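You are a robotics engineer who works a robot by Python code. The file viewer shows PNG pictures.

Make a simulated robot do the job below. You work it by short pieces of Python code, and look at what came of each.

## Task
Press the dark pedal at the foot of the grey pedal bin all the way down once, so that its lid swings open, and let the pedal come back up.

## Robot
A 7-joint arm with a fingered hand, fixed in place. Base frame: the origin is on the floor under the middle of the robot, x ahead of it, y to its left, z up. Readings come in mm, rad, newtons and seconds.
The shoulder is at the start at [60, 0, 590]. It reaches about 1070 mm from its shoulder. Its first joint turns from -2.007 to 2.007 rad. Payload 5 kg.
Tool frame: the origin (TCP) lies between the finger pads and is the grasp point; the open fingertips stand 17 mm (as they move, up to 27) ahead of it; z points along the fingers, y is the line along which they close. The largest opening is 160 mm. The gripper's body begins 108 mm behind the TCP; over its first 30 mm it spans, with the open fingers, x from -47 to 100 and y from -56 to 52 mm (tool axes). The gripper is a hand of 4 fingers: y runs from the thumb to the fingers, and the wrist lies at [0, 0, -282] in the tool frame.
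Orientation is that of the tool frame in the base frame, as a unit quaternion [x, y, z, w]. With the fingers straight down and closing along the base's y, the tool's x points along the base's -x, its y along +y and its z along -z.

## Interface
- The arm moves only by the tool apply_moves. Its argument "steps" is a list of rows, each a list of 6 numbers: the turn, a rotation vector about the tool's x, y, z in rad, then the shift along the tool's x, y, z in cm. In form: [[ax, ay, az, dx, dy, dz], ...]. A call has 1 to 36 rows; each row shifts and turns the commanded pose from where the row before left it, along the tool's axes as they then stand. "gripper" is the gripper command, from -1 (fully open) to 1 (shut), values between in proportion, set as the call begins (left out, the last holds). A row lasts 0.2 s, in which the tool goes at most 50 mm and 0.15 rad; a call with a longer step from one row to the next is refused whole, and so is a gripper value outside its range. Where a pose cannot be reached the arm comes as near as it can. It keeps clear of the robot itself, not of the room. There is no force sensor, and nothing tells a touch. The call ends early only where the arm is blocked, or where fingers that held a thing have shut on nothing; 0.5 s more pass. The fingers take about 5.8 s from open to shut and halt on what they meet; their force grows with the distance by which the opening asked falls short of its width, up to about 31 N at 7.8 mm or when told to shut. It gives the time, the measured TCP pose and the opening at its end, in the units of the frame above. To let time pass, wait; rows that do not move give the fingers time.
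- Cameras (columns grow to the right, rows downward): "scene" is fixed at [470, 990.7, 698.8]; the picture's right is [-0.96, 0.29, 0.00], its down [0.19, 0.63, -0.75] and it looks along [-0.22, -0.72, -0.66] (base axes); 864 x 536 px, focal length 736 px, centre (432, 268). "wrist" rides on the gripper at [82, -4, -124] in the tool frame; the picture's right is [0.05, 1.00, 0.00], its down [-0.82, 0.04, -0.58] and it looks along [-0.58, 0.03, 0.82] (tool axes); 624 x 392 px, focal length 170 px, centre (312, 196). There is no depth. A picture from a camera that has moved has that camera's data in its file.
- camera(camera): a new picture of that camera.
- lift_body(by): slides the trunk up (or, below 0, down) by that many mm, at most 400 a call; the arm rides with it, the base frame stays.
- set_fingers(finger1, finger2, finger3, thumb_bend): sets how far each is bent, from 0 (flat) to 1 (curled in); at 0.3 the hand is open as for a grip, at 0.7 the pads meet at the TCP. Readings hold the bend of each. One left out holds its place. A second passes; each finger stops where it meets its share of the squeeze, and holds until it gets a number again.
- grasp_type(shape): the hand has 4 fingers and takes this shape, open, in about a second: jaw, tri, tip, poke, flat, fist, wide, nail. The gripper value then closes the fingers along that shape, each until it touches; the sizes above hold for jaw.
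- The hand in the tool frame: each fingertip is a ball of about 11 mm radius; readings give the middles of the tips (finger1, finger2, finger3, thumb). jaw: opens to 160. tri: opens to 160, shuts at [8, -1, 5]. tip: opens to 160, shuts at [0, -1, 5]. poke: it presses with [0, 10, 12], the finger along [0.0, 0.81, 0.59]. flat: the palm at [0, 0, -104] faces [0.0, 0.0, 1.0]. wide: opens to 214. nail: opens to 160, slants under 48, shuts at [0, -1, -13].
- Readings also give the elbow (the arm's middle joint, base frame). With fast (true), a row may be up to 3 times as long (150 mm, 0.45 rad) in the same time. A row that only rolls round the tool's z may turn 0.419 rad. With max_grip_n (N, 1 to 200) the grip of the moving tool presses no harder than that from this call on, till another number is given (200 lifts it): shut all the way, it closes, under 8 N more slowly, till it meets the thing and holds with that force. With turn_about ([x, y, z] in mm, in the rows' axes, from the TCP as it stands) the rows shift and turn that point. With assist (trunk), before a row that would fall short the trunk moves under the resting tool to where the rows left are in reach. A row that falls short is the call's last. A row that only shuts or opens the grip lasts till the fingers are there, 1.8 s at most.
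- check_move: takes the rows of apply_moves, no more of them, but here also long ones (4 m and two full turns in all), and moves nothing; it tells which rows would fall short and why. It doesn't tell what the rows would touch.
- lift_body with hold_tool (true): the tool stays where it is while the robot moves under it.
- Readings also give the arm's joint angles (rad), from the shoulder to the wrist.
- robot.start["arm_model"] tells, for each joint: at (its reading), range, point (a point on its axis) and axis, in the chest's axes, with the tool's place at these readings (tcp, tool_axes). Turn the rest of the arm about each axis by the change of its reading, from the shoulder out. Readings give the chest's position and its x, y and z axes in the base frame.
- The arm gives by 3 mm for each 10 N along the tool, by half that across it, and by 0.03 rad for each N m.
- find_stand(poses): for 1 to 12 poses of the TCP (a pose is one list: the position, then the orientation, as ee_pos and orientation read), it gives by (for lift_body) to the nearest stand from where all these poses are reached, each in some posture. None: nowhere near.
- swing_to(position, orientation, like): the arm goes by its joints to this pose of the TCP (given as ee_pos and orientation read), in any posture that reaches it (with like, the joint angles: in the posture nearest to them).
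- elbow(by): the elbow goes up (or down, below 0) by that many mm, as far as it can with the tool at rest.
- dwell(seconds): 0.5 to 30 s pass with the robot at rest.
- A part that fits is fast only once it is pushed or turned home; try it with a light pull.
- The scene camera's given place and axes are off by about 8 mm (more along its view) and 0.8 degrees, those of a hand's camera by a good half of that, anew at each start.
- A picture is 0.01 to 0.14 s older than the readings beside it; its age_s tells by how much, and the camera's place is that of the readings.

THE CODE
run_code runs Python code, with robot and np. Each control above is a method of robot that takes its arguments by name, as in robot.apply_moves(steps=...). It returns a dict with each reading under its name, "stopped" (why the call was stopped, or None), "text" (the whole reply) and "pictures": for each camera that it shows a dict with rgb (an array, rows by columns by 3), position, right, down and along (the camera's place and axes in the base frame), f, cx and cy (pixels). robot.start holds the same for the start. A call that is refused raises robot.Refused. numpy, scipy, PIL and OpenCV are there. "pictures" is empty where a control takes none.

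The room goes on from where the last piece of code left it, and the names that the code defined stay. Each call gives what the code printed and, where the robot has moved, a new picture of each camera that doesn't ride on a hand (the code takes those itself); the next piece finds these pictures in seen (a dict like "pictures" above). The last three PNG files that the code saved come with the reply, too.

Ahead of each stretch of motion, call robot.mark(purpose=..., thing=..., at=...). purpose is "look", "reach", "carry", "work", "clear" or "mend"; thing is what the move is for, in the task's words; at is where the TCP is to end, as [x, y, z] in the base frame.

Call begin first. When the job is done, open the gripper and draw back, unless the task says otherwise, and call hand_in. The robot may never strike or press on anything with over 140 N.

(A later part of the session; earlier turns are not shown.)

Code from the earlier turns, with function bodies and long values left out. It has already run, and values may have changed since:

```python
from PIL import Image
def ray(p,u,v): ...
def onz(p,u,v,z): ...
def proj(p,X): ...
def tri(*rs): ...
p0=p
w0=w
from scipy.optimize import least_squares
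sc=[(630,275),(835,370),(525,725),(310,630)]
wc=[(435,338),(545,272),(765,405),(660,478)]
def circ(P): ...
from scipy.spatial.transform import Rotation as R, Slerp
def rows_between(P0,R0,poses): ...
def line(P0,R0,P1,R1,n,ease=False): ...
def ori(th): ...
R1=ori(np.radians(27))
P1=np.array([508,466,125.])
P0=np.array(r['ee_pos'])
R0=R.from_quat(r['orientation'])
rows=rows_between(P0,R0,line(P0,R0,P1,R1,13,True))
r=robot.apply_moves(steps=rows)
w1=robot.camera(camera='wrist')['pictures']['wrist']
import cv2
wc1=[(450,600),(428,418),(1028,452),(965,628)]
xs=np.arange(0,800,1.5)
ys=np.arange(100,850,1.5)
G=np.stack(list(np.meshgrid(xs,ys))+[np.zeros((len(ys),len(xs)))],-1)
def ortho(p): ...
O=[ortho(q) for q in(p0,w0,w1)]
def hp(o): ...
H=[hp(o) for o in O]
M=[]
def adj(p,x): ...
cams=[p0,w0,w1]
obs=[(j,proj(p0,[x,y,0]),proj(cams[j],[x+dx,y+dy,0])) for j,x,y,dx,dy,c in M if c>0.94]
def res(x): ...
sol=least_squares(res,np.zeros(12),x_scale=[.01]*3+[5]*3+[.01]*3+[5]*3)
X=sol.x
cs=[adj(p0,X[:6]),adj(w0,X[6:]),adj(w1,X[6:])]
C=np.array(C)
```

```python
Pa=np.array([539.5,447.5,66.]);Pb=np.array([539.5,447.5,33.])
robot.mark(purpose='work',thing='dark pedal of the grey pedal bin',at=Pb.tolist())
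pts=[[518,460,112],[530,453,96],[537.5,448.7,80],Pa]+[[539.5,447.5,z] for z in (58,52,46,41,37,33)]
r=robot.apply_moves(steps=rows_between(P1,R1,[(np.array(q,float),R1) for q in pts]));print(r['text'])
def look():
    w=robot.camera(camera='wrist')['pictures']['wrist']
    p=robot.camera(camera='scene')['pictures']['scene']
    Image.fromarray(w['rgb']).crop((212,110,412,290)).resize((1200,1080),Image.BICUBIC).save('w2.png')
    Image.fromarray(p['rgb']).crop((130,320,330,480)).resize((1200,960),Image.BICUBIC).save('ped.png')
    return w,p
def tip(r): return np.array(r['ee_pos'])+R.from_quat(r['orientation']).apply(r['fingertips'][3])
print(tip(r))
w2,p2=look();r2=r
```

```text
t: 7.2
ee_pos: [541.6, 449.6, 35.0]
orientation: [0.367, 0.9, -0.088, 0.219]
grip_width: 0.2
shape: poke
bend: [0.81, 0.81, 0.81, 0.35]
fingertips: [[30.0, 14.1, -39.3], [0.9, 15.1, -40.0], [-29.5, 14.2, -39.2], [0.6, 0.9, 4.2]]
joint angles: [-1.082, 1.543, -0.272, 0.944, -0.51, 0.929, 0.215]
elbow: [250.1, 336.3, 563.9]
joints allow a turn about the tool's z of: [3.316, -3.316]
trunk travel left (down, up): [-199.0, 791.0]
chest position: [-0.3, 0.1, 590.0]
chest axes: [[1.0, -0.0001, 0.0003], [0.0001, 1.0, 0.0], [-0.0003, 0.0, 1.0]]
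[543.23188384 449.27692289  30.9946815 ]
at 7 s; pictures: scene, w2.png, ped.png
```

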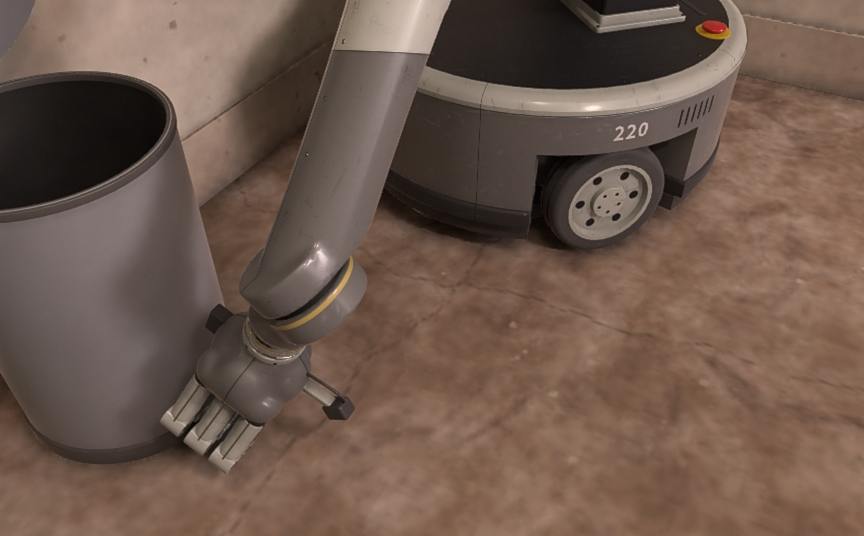

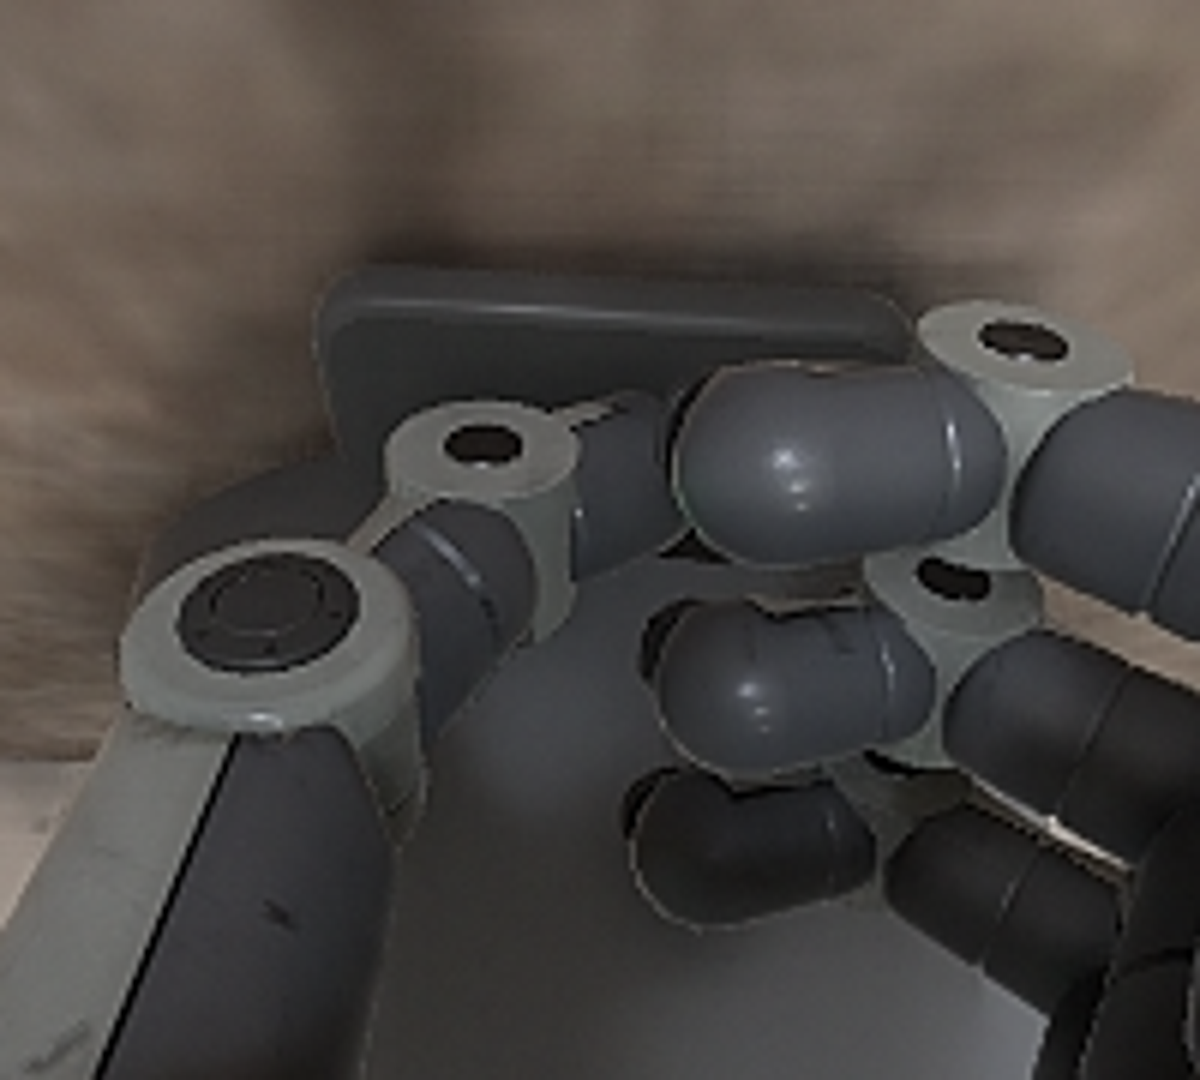

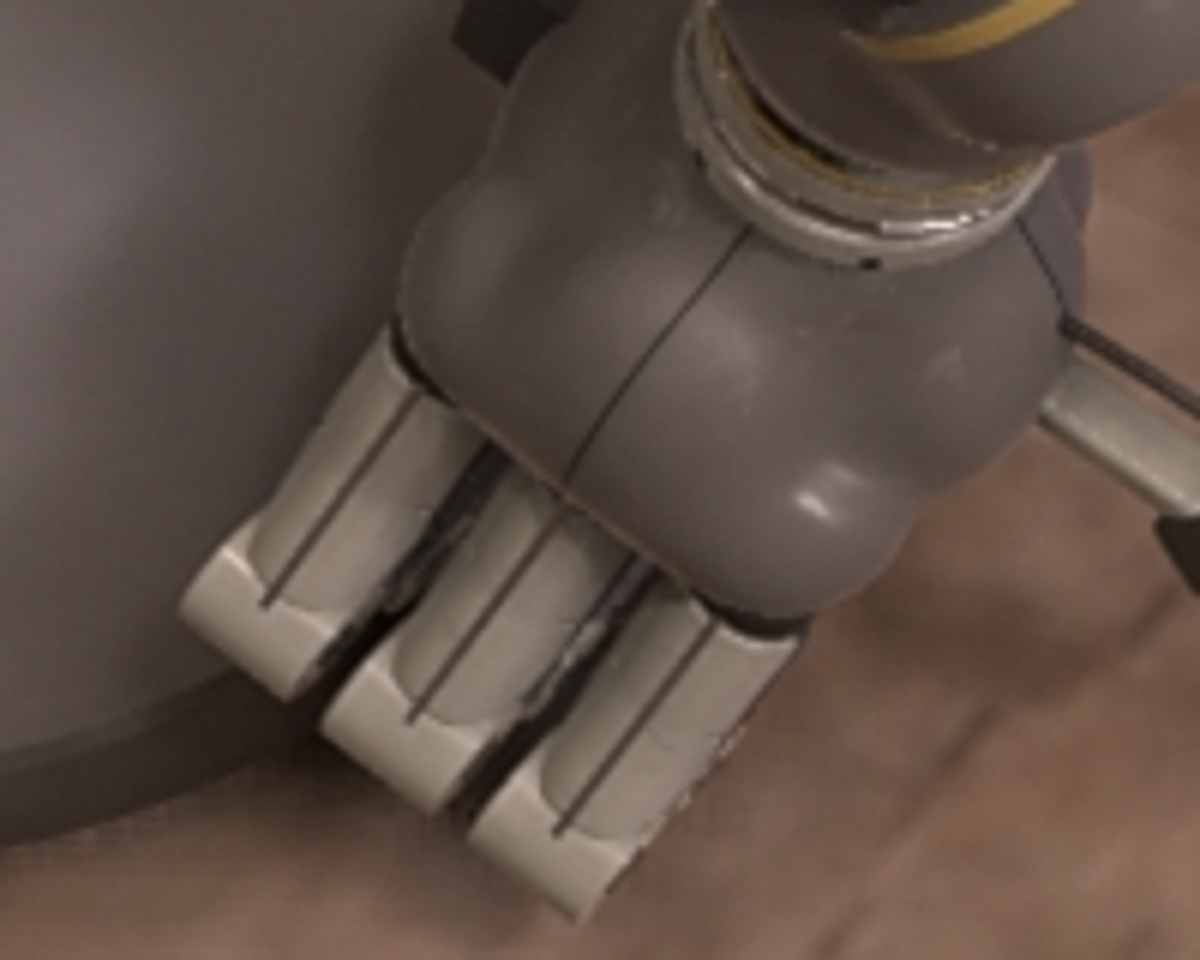

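```python
Pc=np.array([539.5,447.5,25.])
robot.mark(purpose='work',thing='dark pedal of the grey pedal bin',at=Pc.tolist())
r=robot.apply_moves(steps=rows_between(Pb,R1,line(Pb,R1,Pc,R1,2)));print(r['text'])
print(tip(r))
w3,p3=look();r3=r
Image.fromarray(np.hstack([q['rgb'][:240,:240] for q in(p2,p3)])).resize((1440,720),Image.BICUBIC).save('lid.png')
```

```text
t: 8.2
ee_pos: [542.0, 449.0, 34.6]
orientation: [0.368, 0.899, -0.087, 0.22]
grip_width: 0.2
shape: poke
bend: [0.81, 0.81, 0.81, 0.35]
fingertips: [[30.0, 14.1, -39.3], [0.9, 15.1, -40.0], [-29.5, 14.2, -39.2], [-0.6, 0.1, 2.5]]
joint angles: [-1.082, 1.552, -0.274, 0.937, -0.511, 0.93, 0.218]
elbow: [250.0, 336.9, 561.7]
joints allow a turn about the tool's z of: [3.142, -3.316]
trunk travel left (down, up): [-199.0, 791.0]
chest position: [0.5, -0.1, 591.0]
chest axes: [[1.0, -0.0001, 0.0012], [0.0001, 1.0, 0.0007], [-0.0012, -0.0007, 1.0]]
[543.27850107 447.90101921  32.65637549]
at 8 s; pictures: scene, w2.png, ped.png, lid.png
```

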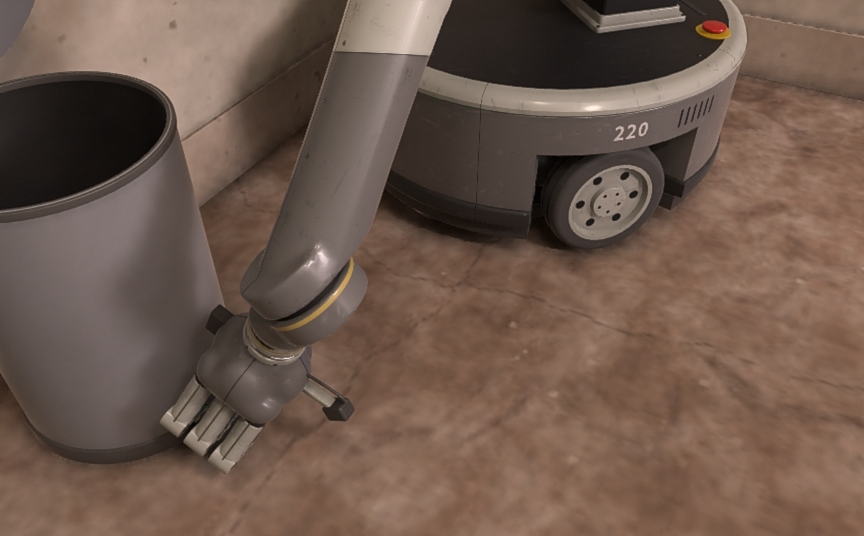

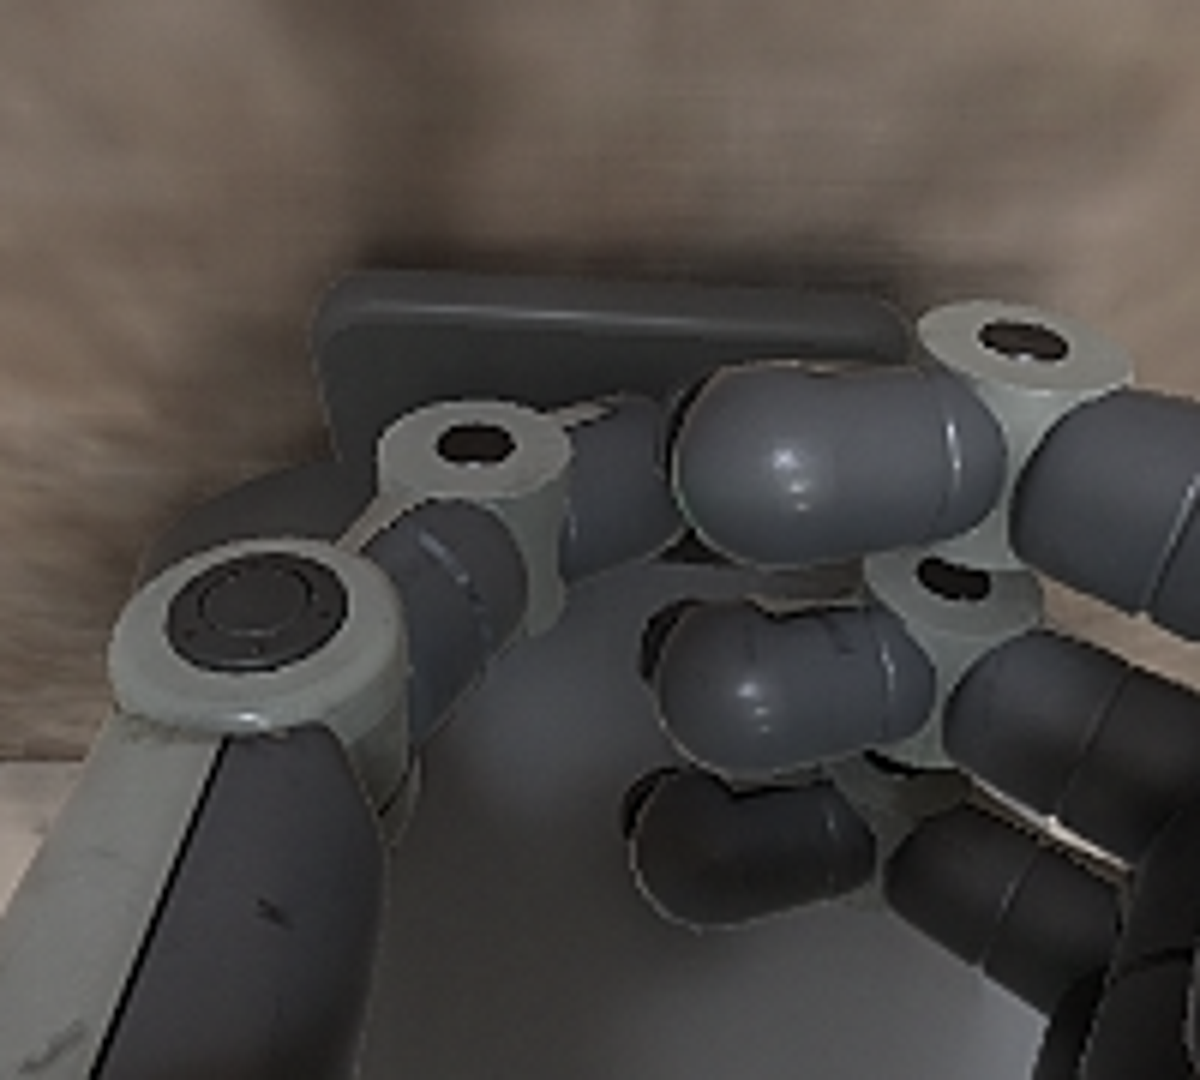

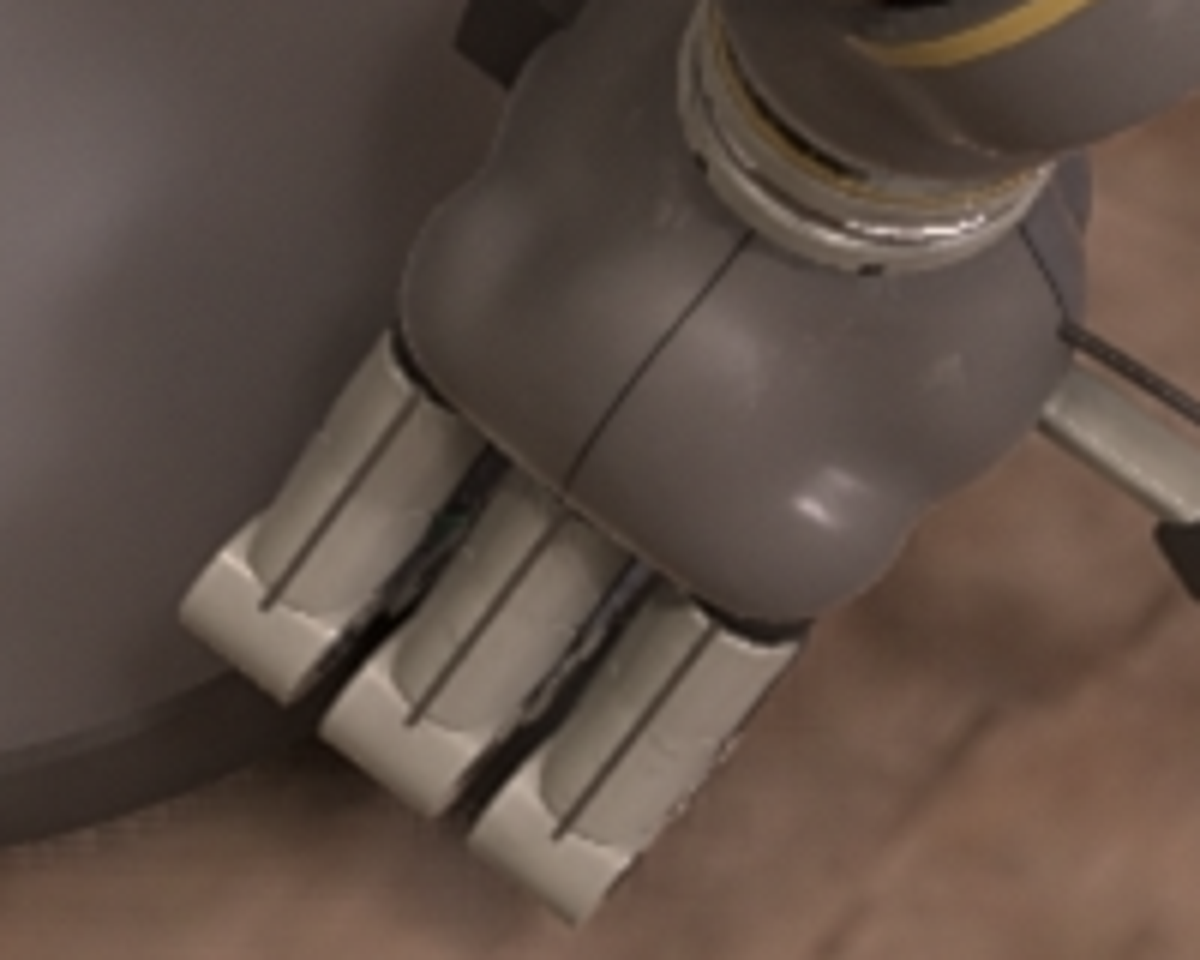

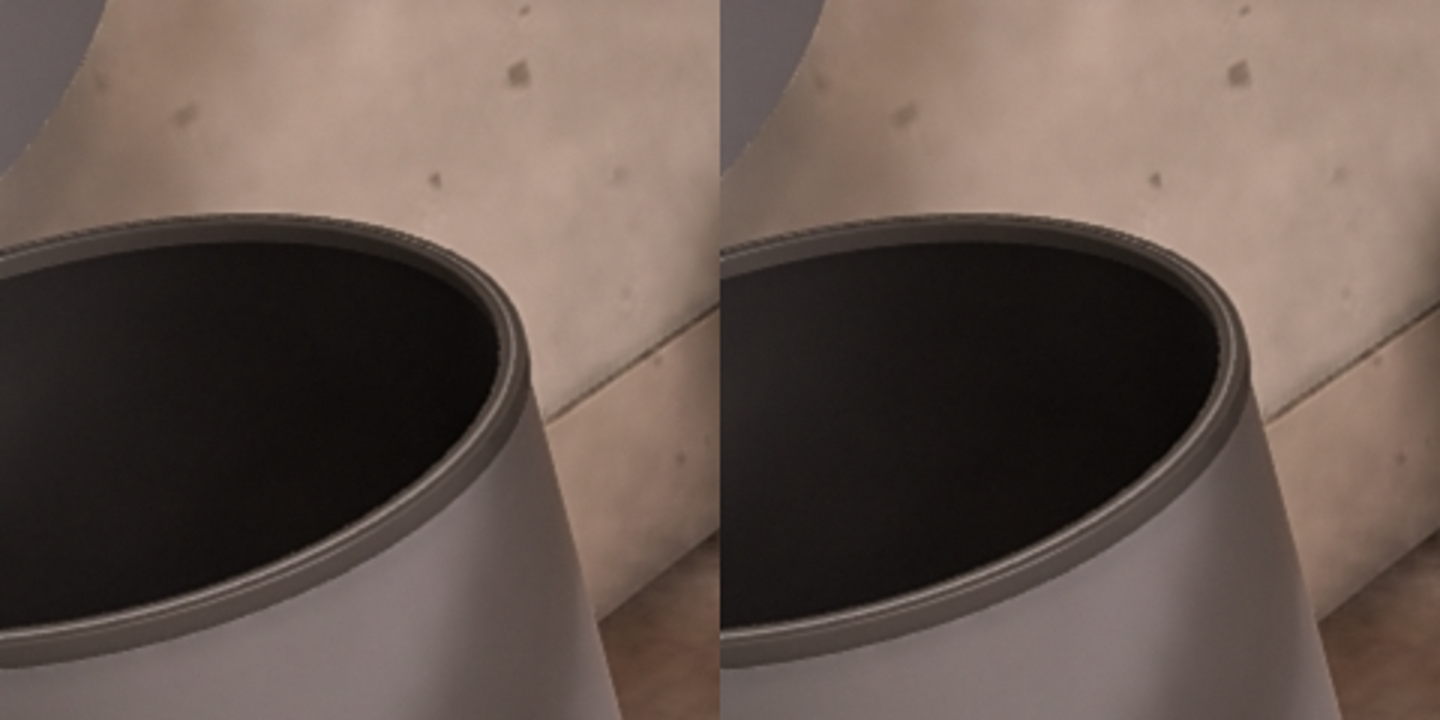

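```python
Pe=np.array([445,540,185.])
robot.mark(purpose='clear',thing='dark pedal of the grey pedal bin',at=Pe.tolist())
pts=[[539.5,447.5,z] for z in (33,39,45,51,57,65)]+[[536,451,80],[522,464,102],[496,490,131],[466,519,163],Pe]
r=robot.apply_moves(steps=rows_between(Pc,R1,[(np.array(q,float),R1) for q in pts]));print(r['text'])
if r['stopped'] is None:
    r=robot.grasp_type(shape='jaw');print(r['text'])
w4,p4=look()
Image.fromarray(np.hstack([q['rgb'][30:490,:300] for q in(p0,p4)])).resize((1200,920),Image.BICUBIC).save('lid.png')
```

```text
Traceback (most recent call last):
  File "code10", line 5, in <module>
    r=robot.apply_moves(steps=rows_between(Pc,R1,[(np.array(q,float),R1) for q in pts]));print(r['text'])
Refused: row 10 steps farther than a row can; nothing moved
at 8 s; pictures: scene
```

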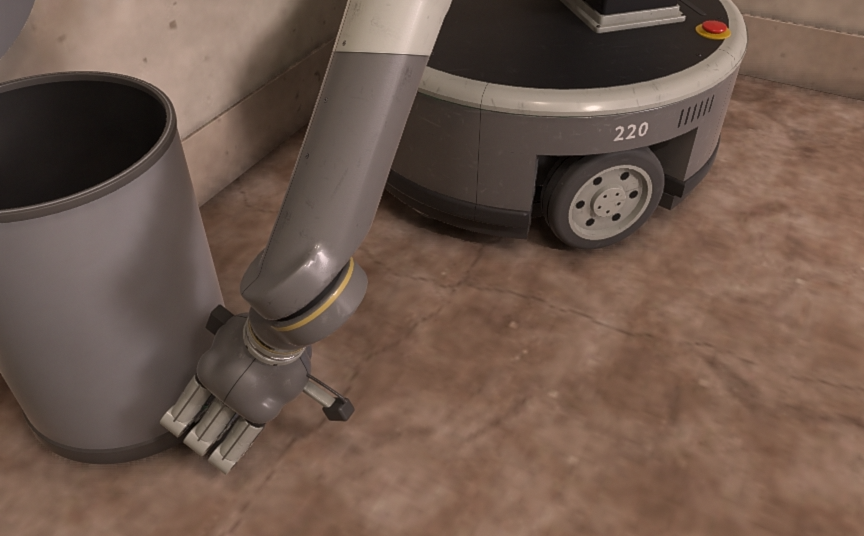

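```python
Pe=np.array([440,520,185.])
robot.mark(purpose='clear',thing='dark pedal of the grey pedal bin',at=Pe.tolist())
pts=[[539.5,447.5,z] for z in (33,39,45,51,57,65)]+[[536,451,80],[521,463,103],[494,482,132],[463,504,163],Pe]
rows=rows_between(Pc,R1,[(np.array(q,float),R1) for q in pts])
print(np.linalg.norm(np.array(rows)[:,3:],axis=1).round(1))
r=robot.apply_moves(steps=rows);print(r['text'])
if r['stopped'] is None:
    r=robot.grasp_type(shape='jaw');print(r['text'])
w4,p4=look()
Image.fromarray(np.hstack([q['rgb'][30:490,:300] for q in(p0,p4)])).resize((1200,920),Image.BICUBIC).save('lid.png')
```

```text
[0.8 0.6 0.6 0.6 0.6 0.8 1.6 3.  4.4 4.9 3.6]
t: 10.9
ee_pos: [439.9, 520.8, 184.5]
orientation: [0.367, 0.9, -0.089, 0.217]
grip_width: 0.2
shape: poke
bend: [0.81, 0.81, 0.81, 0.35]
fingertips: [[30.0, 14.1, -39.3], [0.9, 15.1, -40.0], [-29.5, 14.2, -39.2], [-0.1, 0.4, 4.5]]
joint angles: [-1.283, 1.22, -0.271, 1.18, -0.531, 1.103, 0.225]
elbow: [177.1, 357.3, 685.8]
joints allow a turn about the tool's z of: [3.491, -3.491]
trunk travel left (down, up): [-199.0, 791.0]
chest position: [-1.4, -0.1, 590.3]
chest axes: [[1.0, -0.0002, -0.0001], [0.0002, 1.0, -0.0003], [0.0001, 0.0003, 1.0]]
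t: 11.8
ee_pos: [440.0, 520.2, 184.0]
orientation: [0.367, 0.9, -0.089, 0.216]
grip_width: 157.2
shape: jaw
bend: [0.32, 0.33, 0.32, 0.31]
fingertips: [[30.3, 85.2, 8.1], [-0.5, 85.1, 6.8], [-29.8, 85.9, 7.9], [-0.6, -87.9, 6.4]]
joint angles: [-1.283, 1.223, -0.269, 1.176, -0.531, 1.107, 0.223]
elbow: [177.1, 357.3, 685.8]
trunk travel left (down, up): [-199.0, 791.0]
chest position: [-1.5, -0.1, 590.3]
chest axes: [[1.0, 0.0001, 0.0], [-0.0001, 1.0, -0.0003], [0.0, 0.0003, 1.0]]
at 12 s; pictures: scene, w2.png, ped.png, lid.png
```

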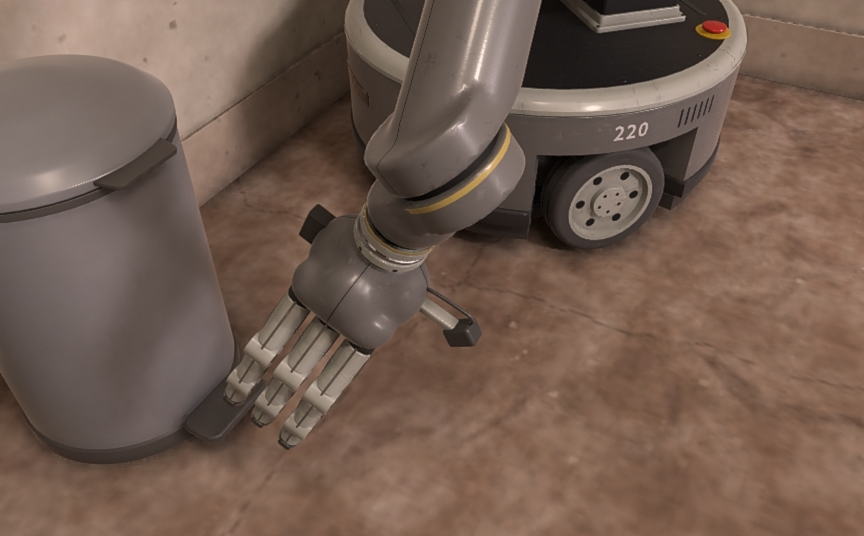

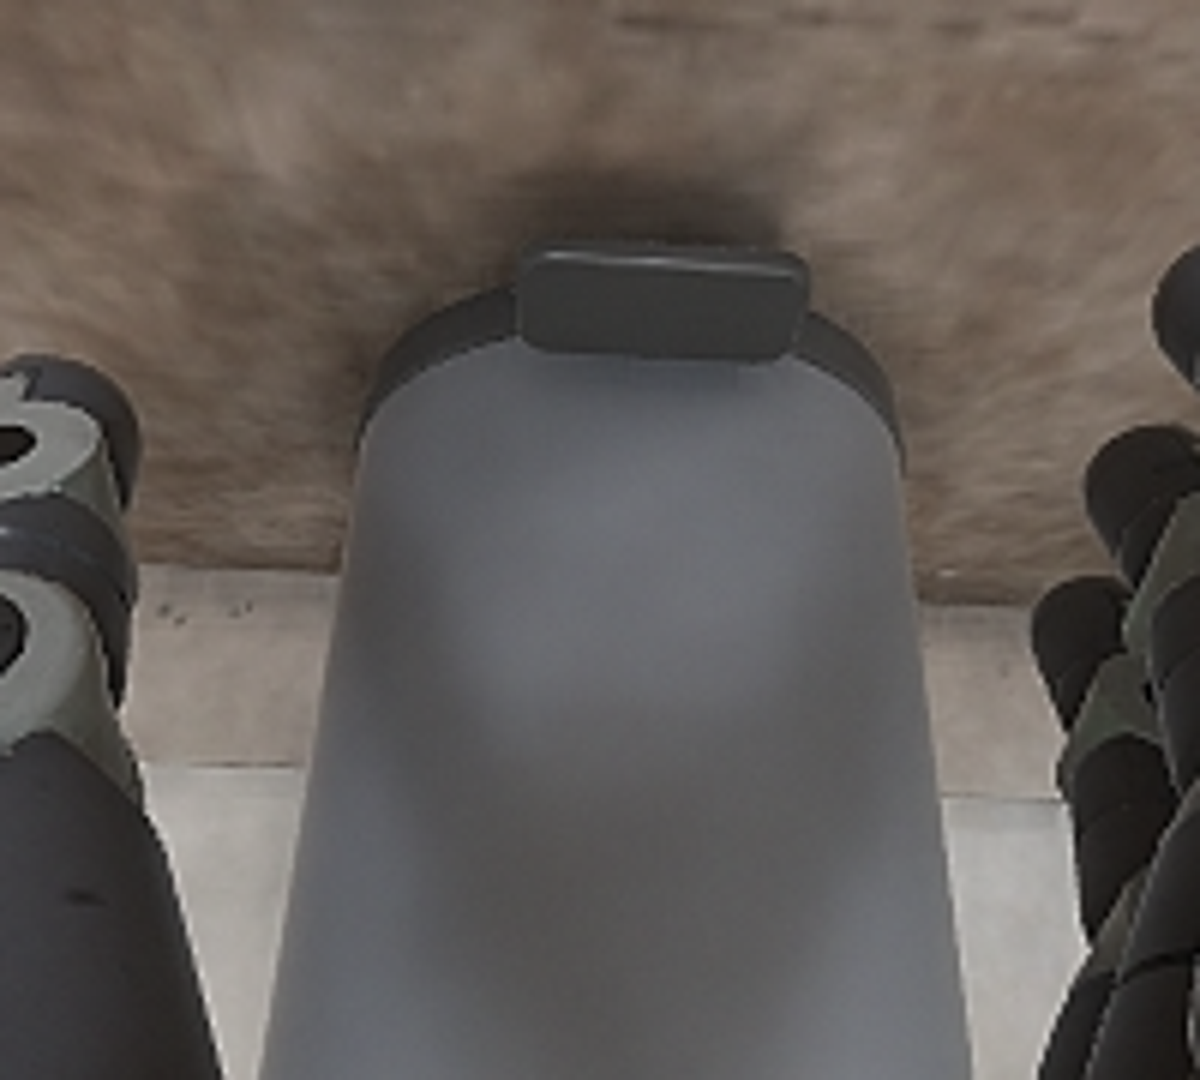

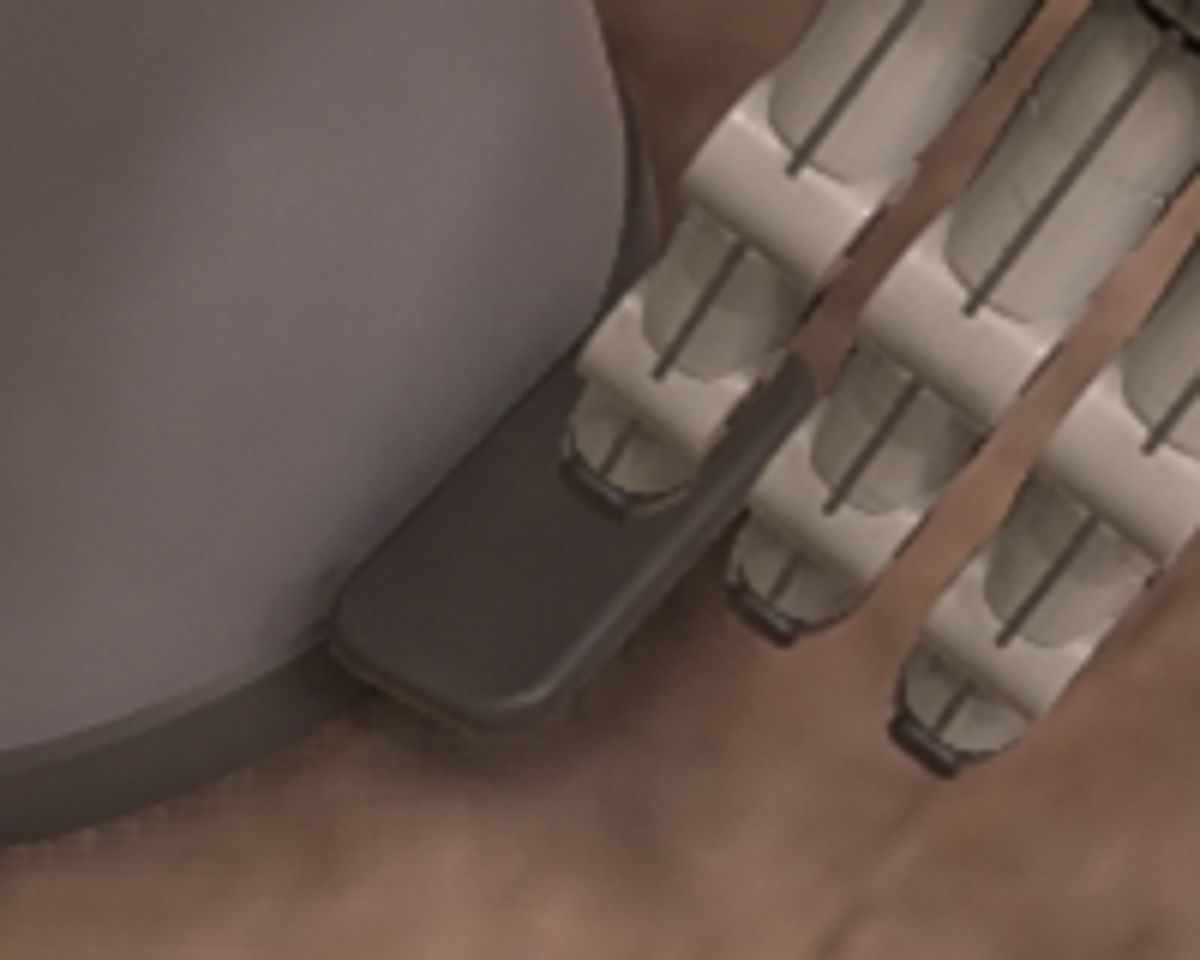

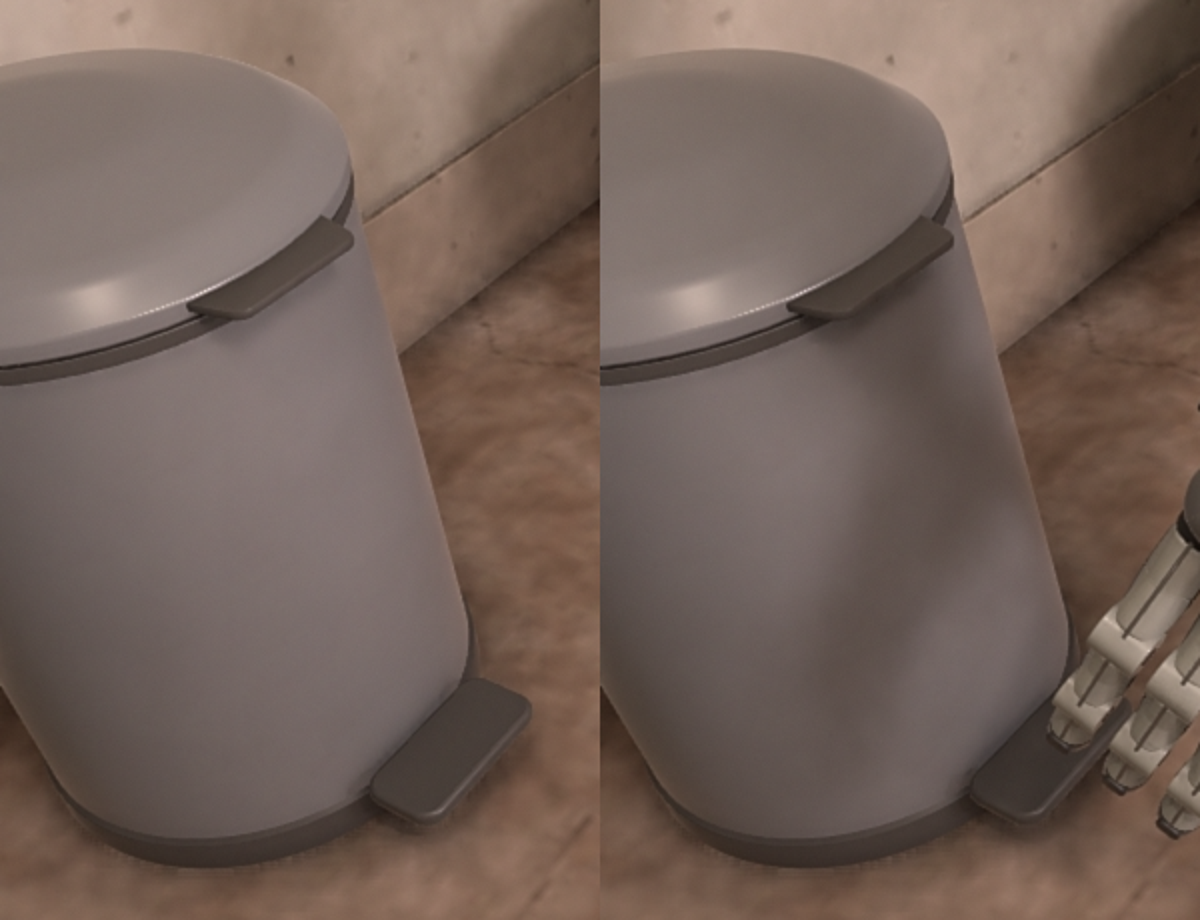

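Request:
hand_in()

```text
Handed in.
```

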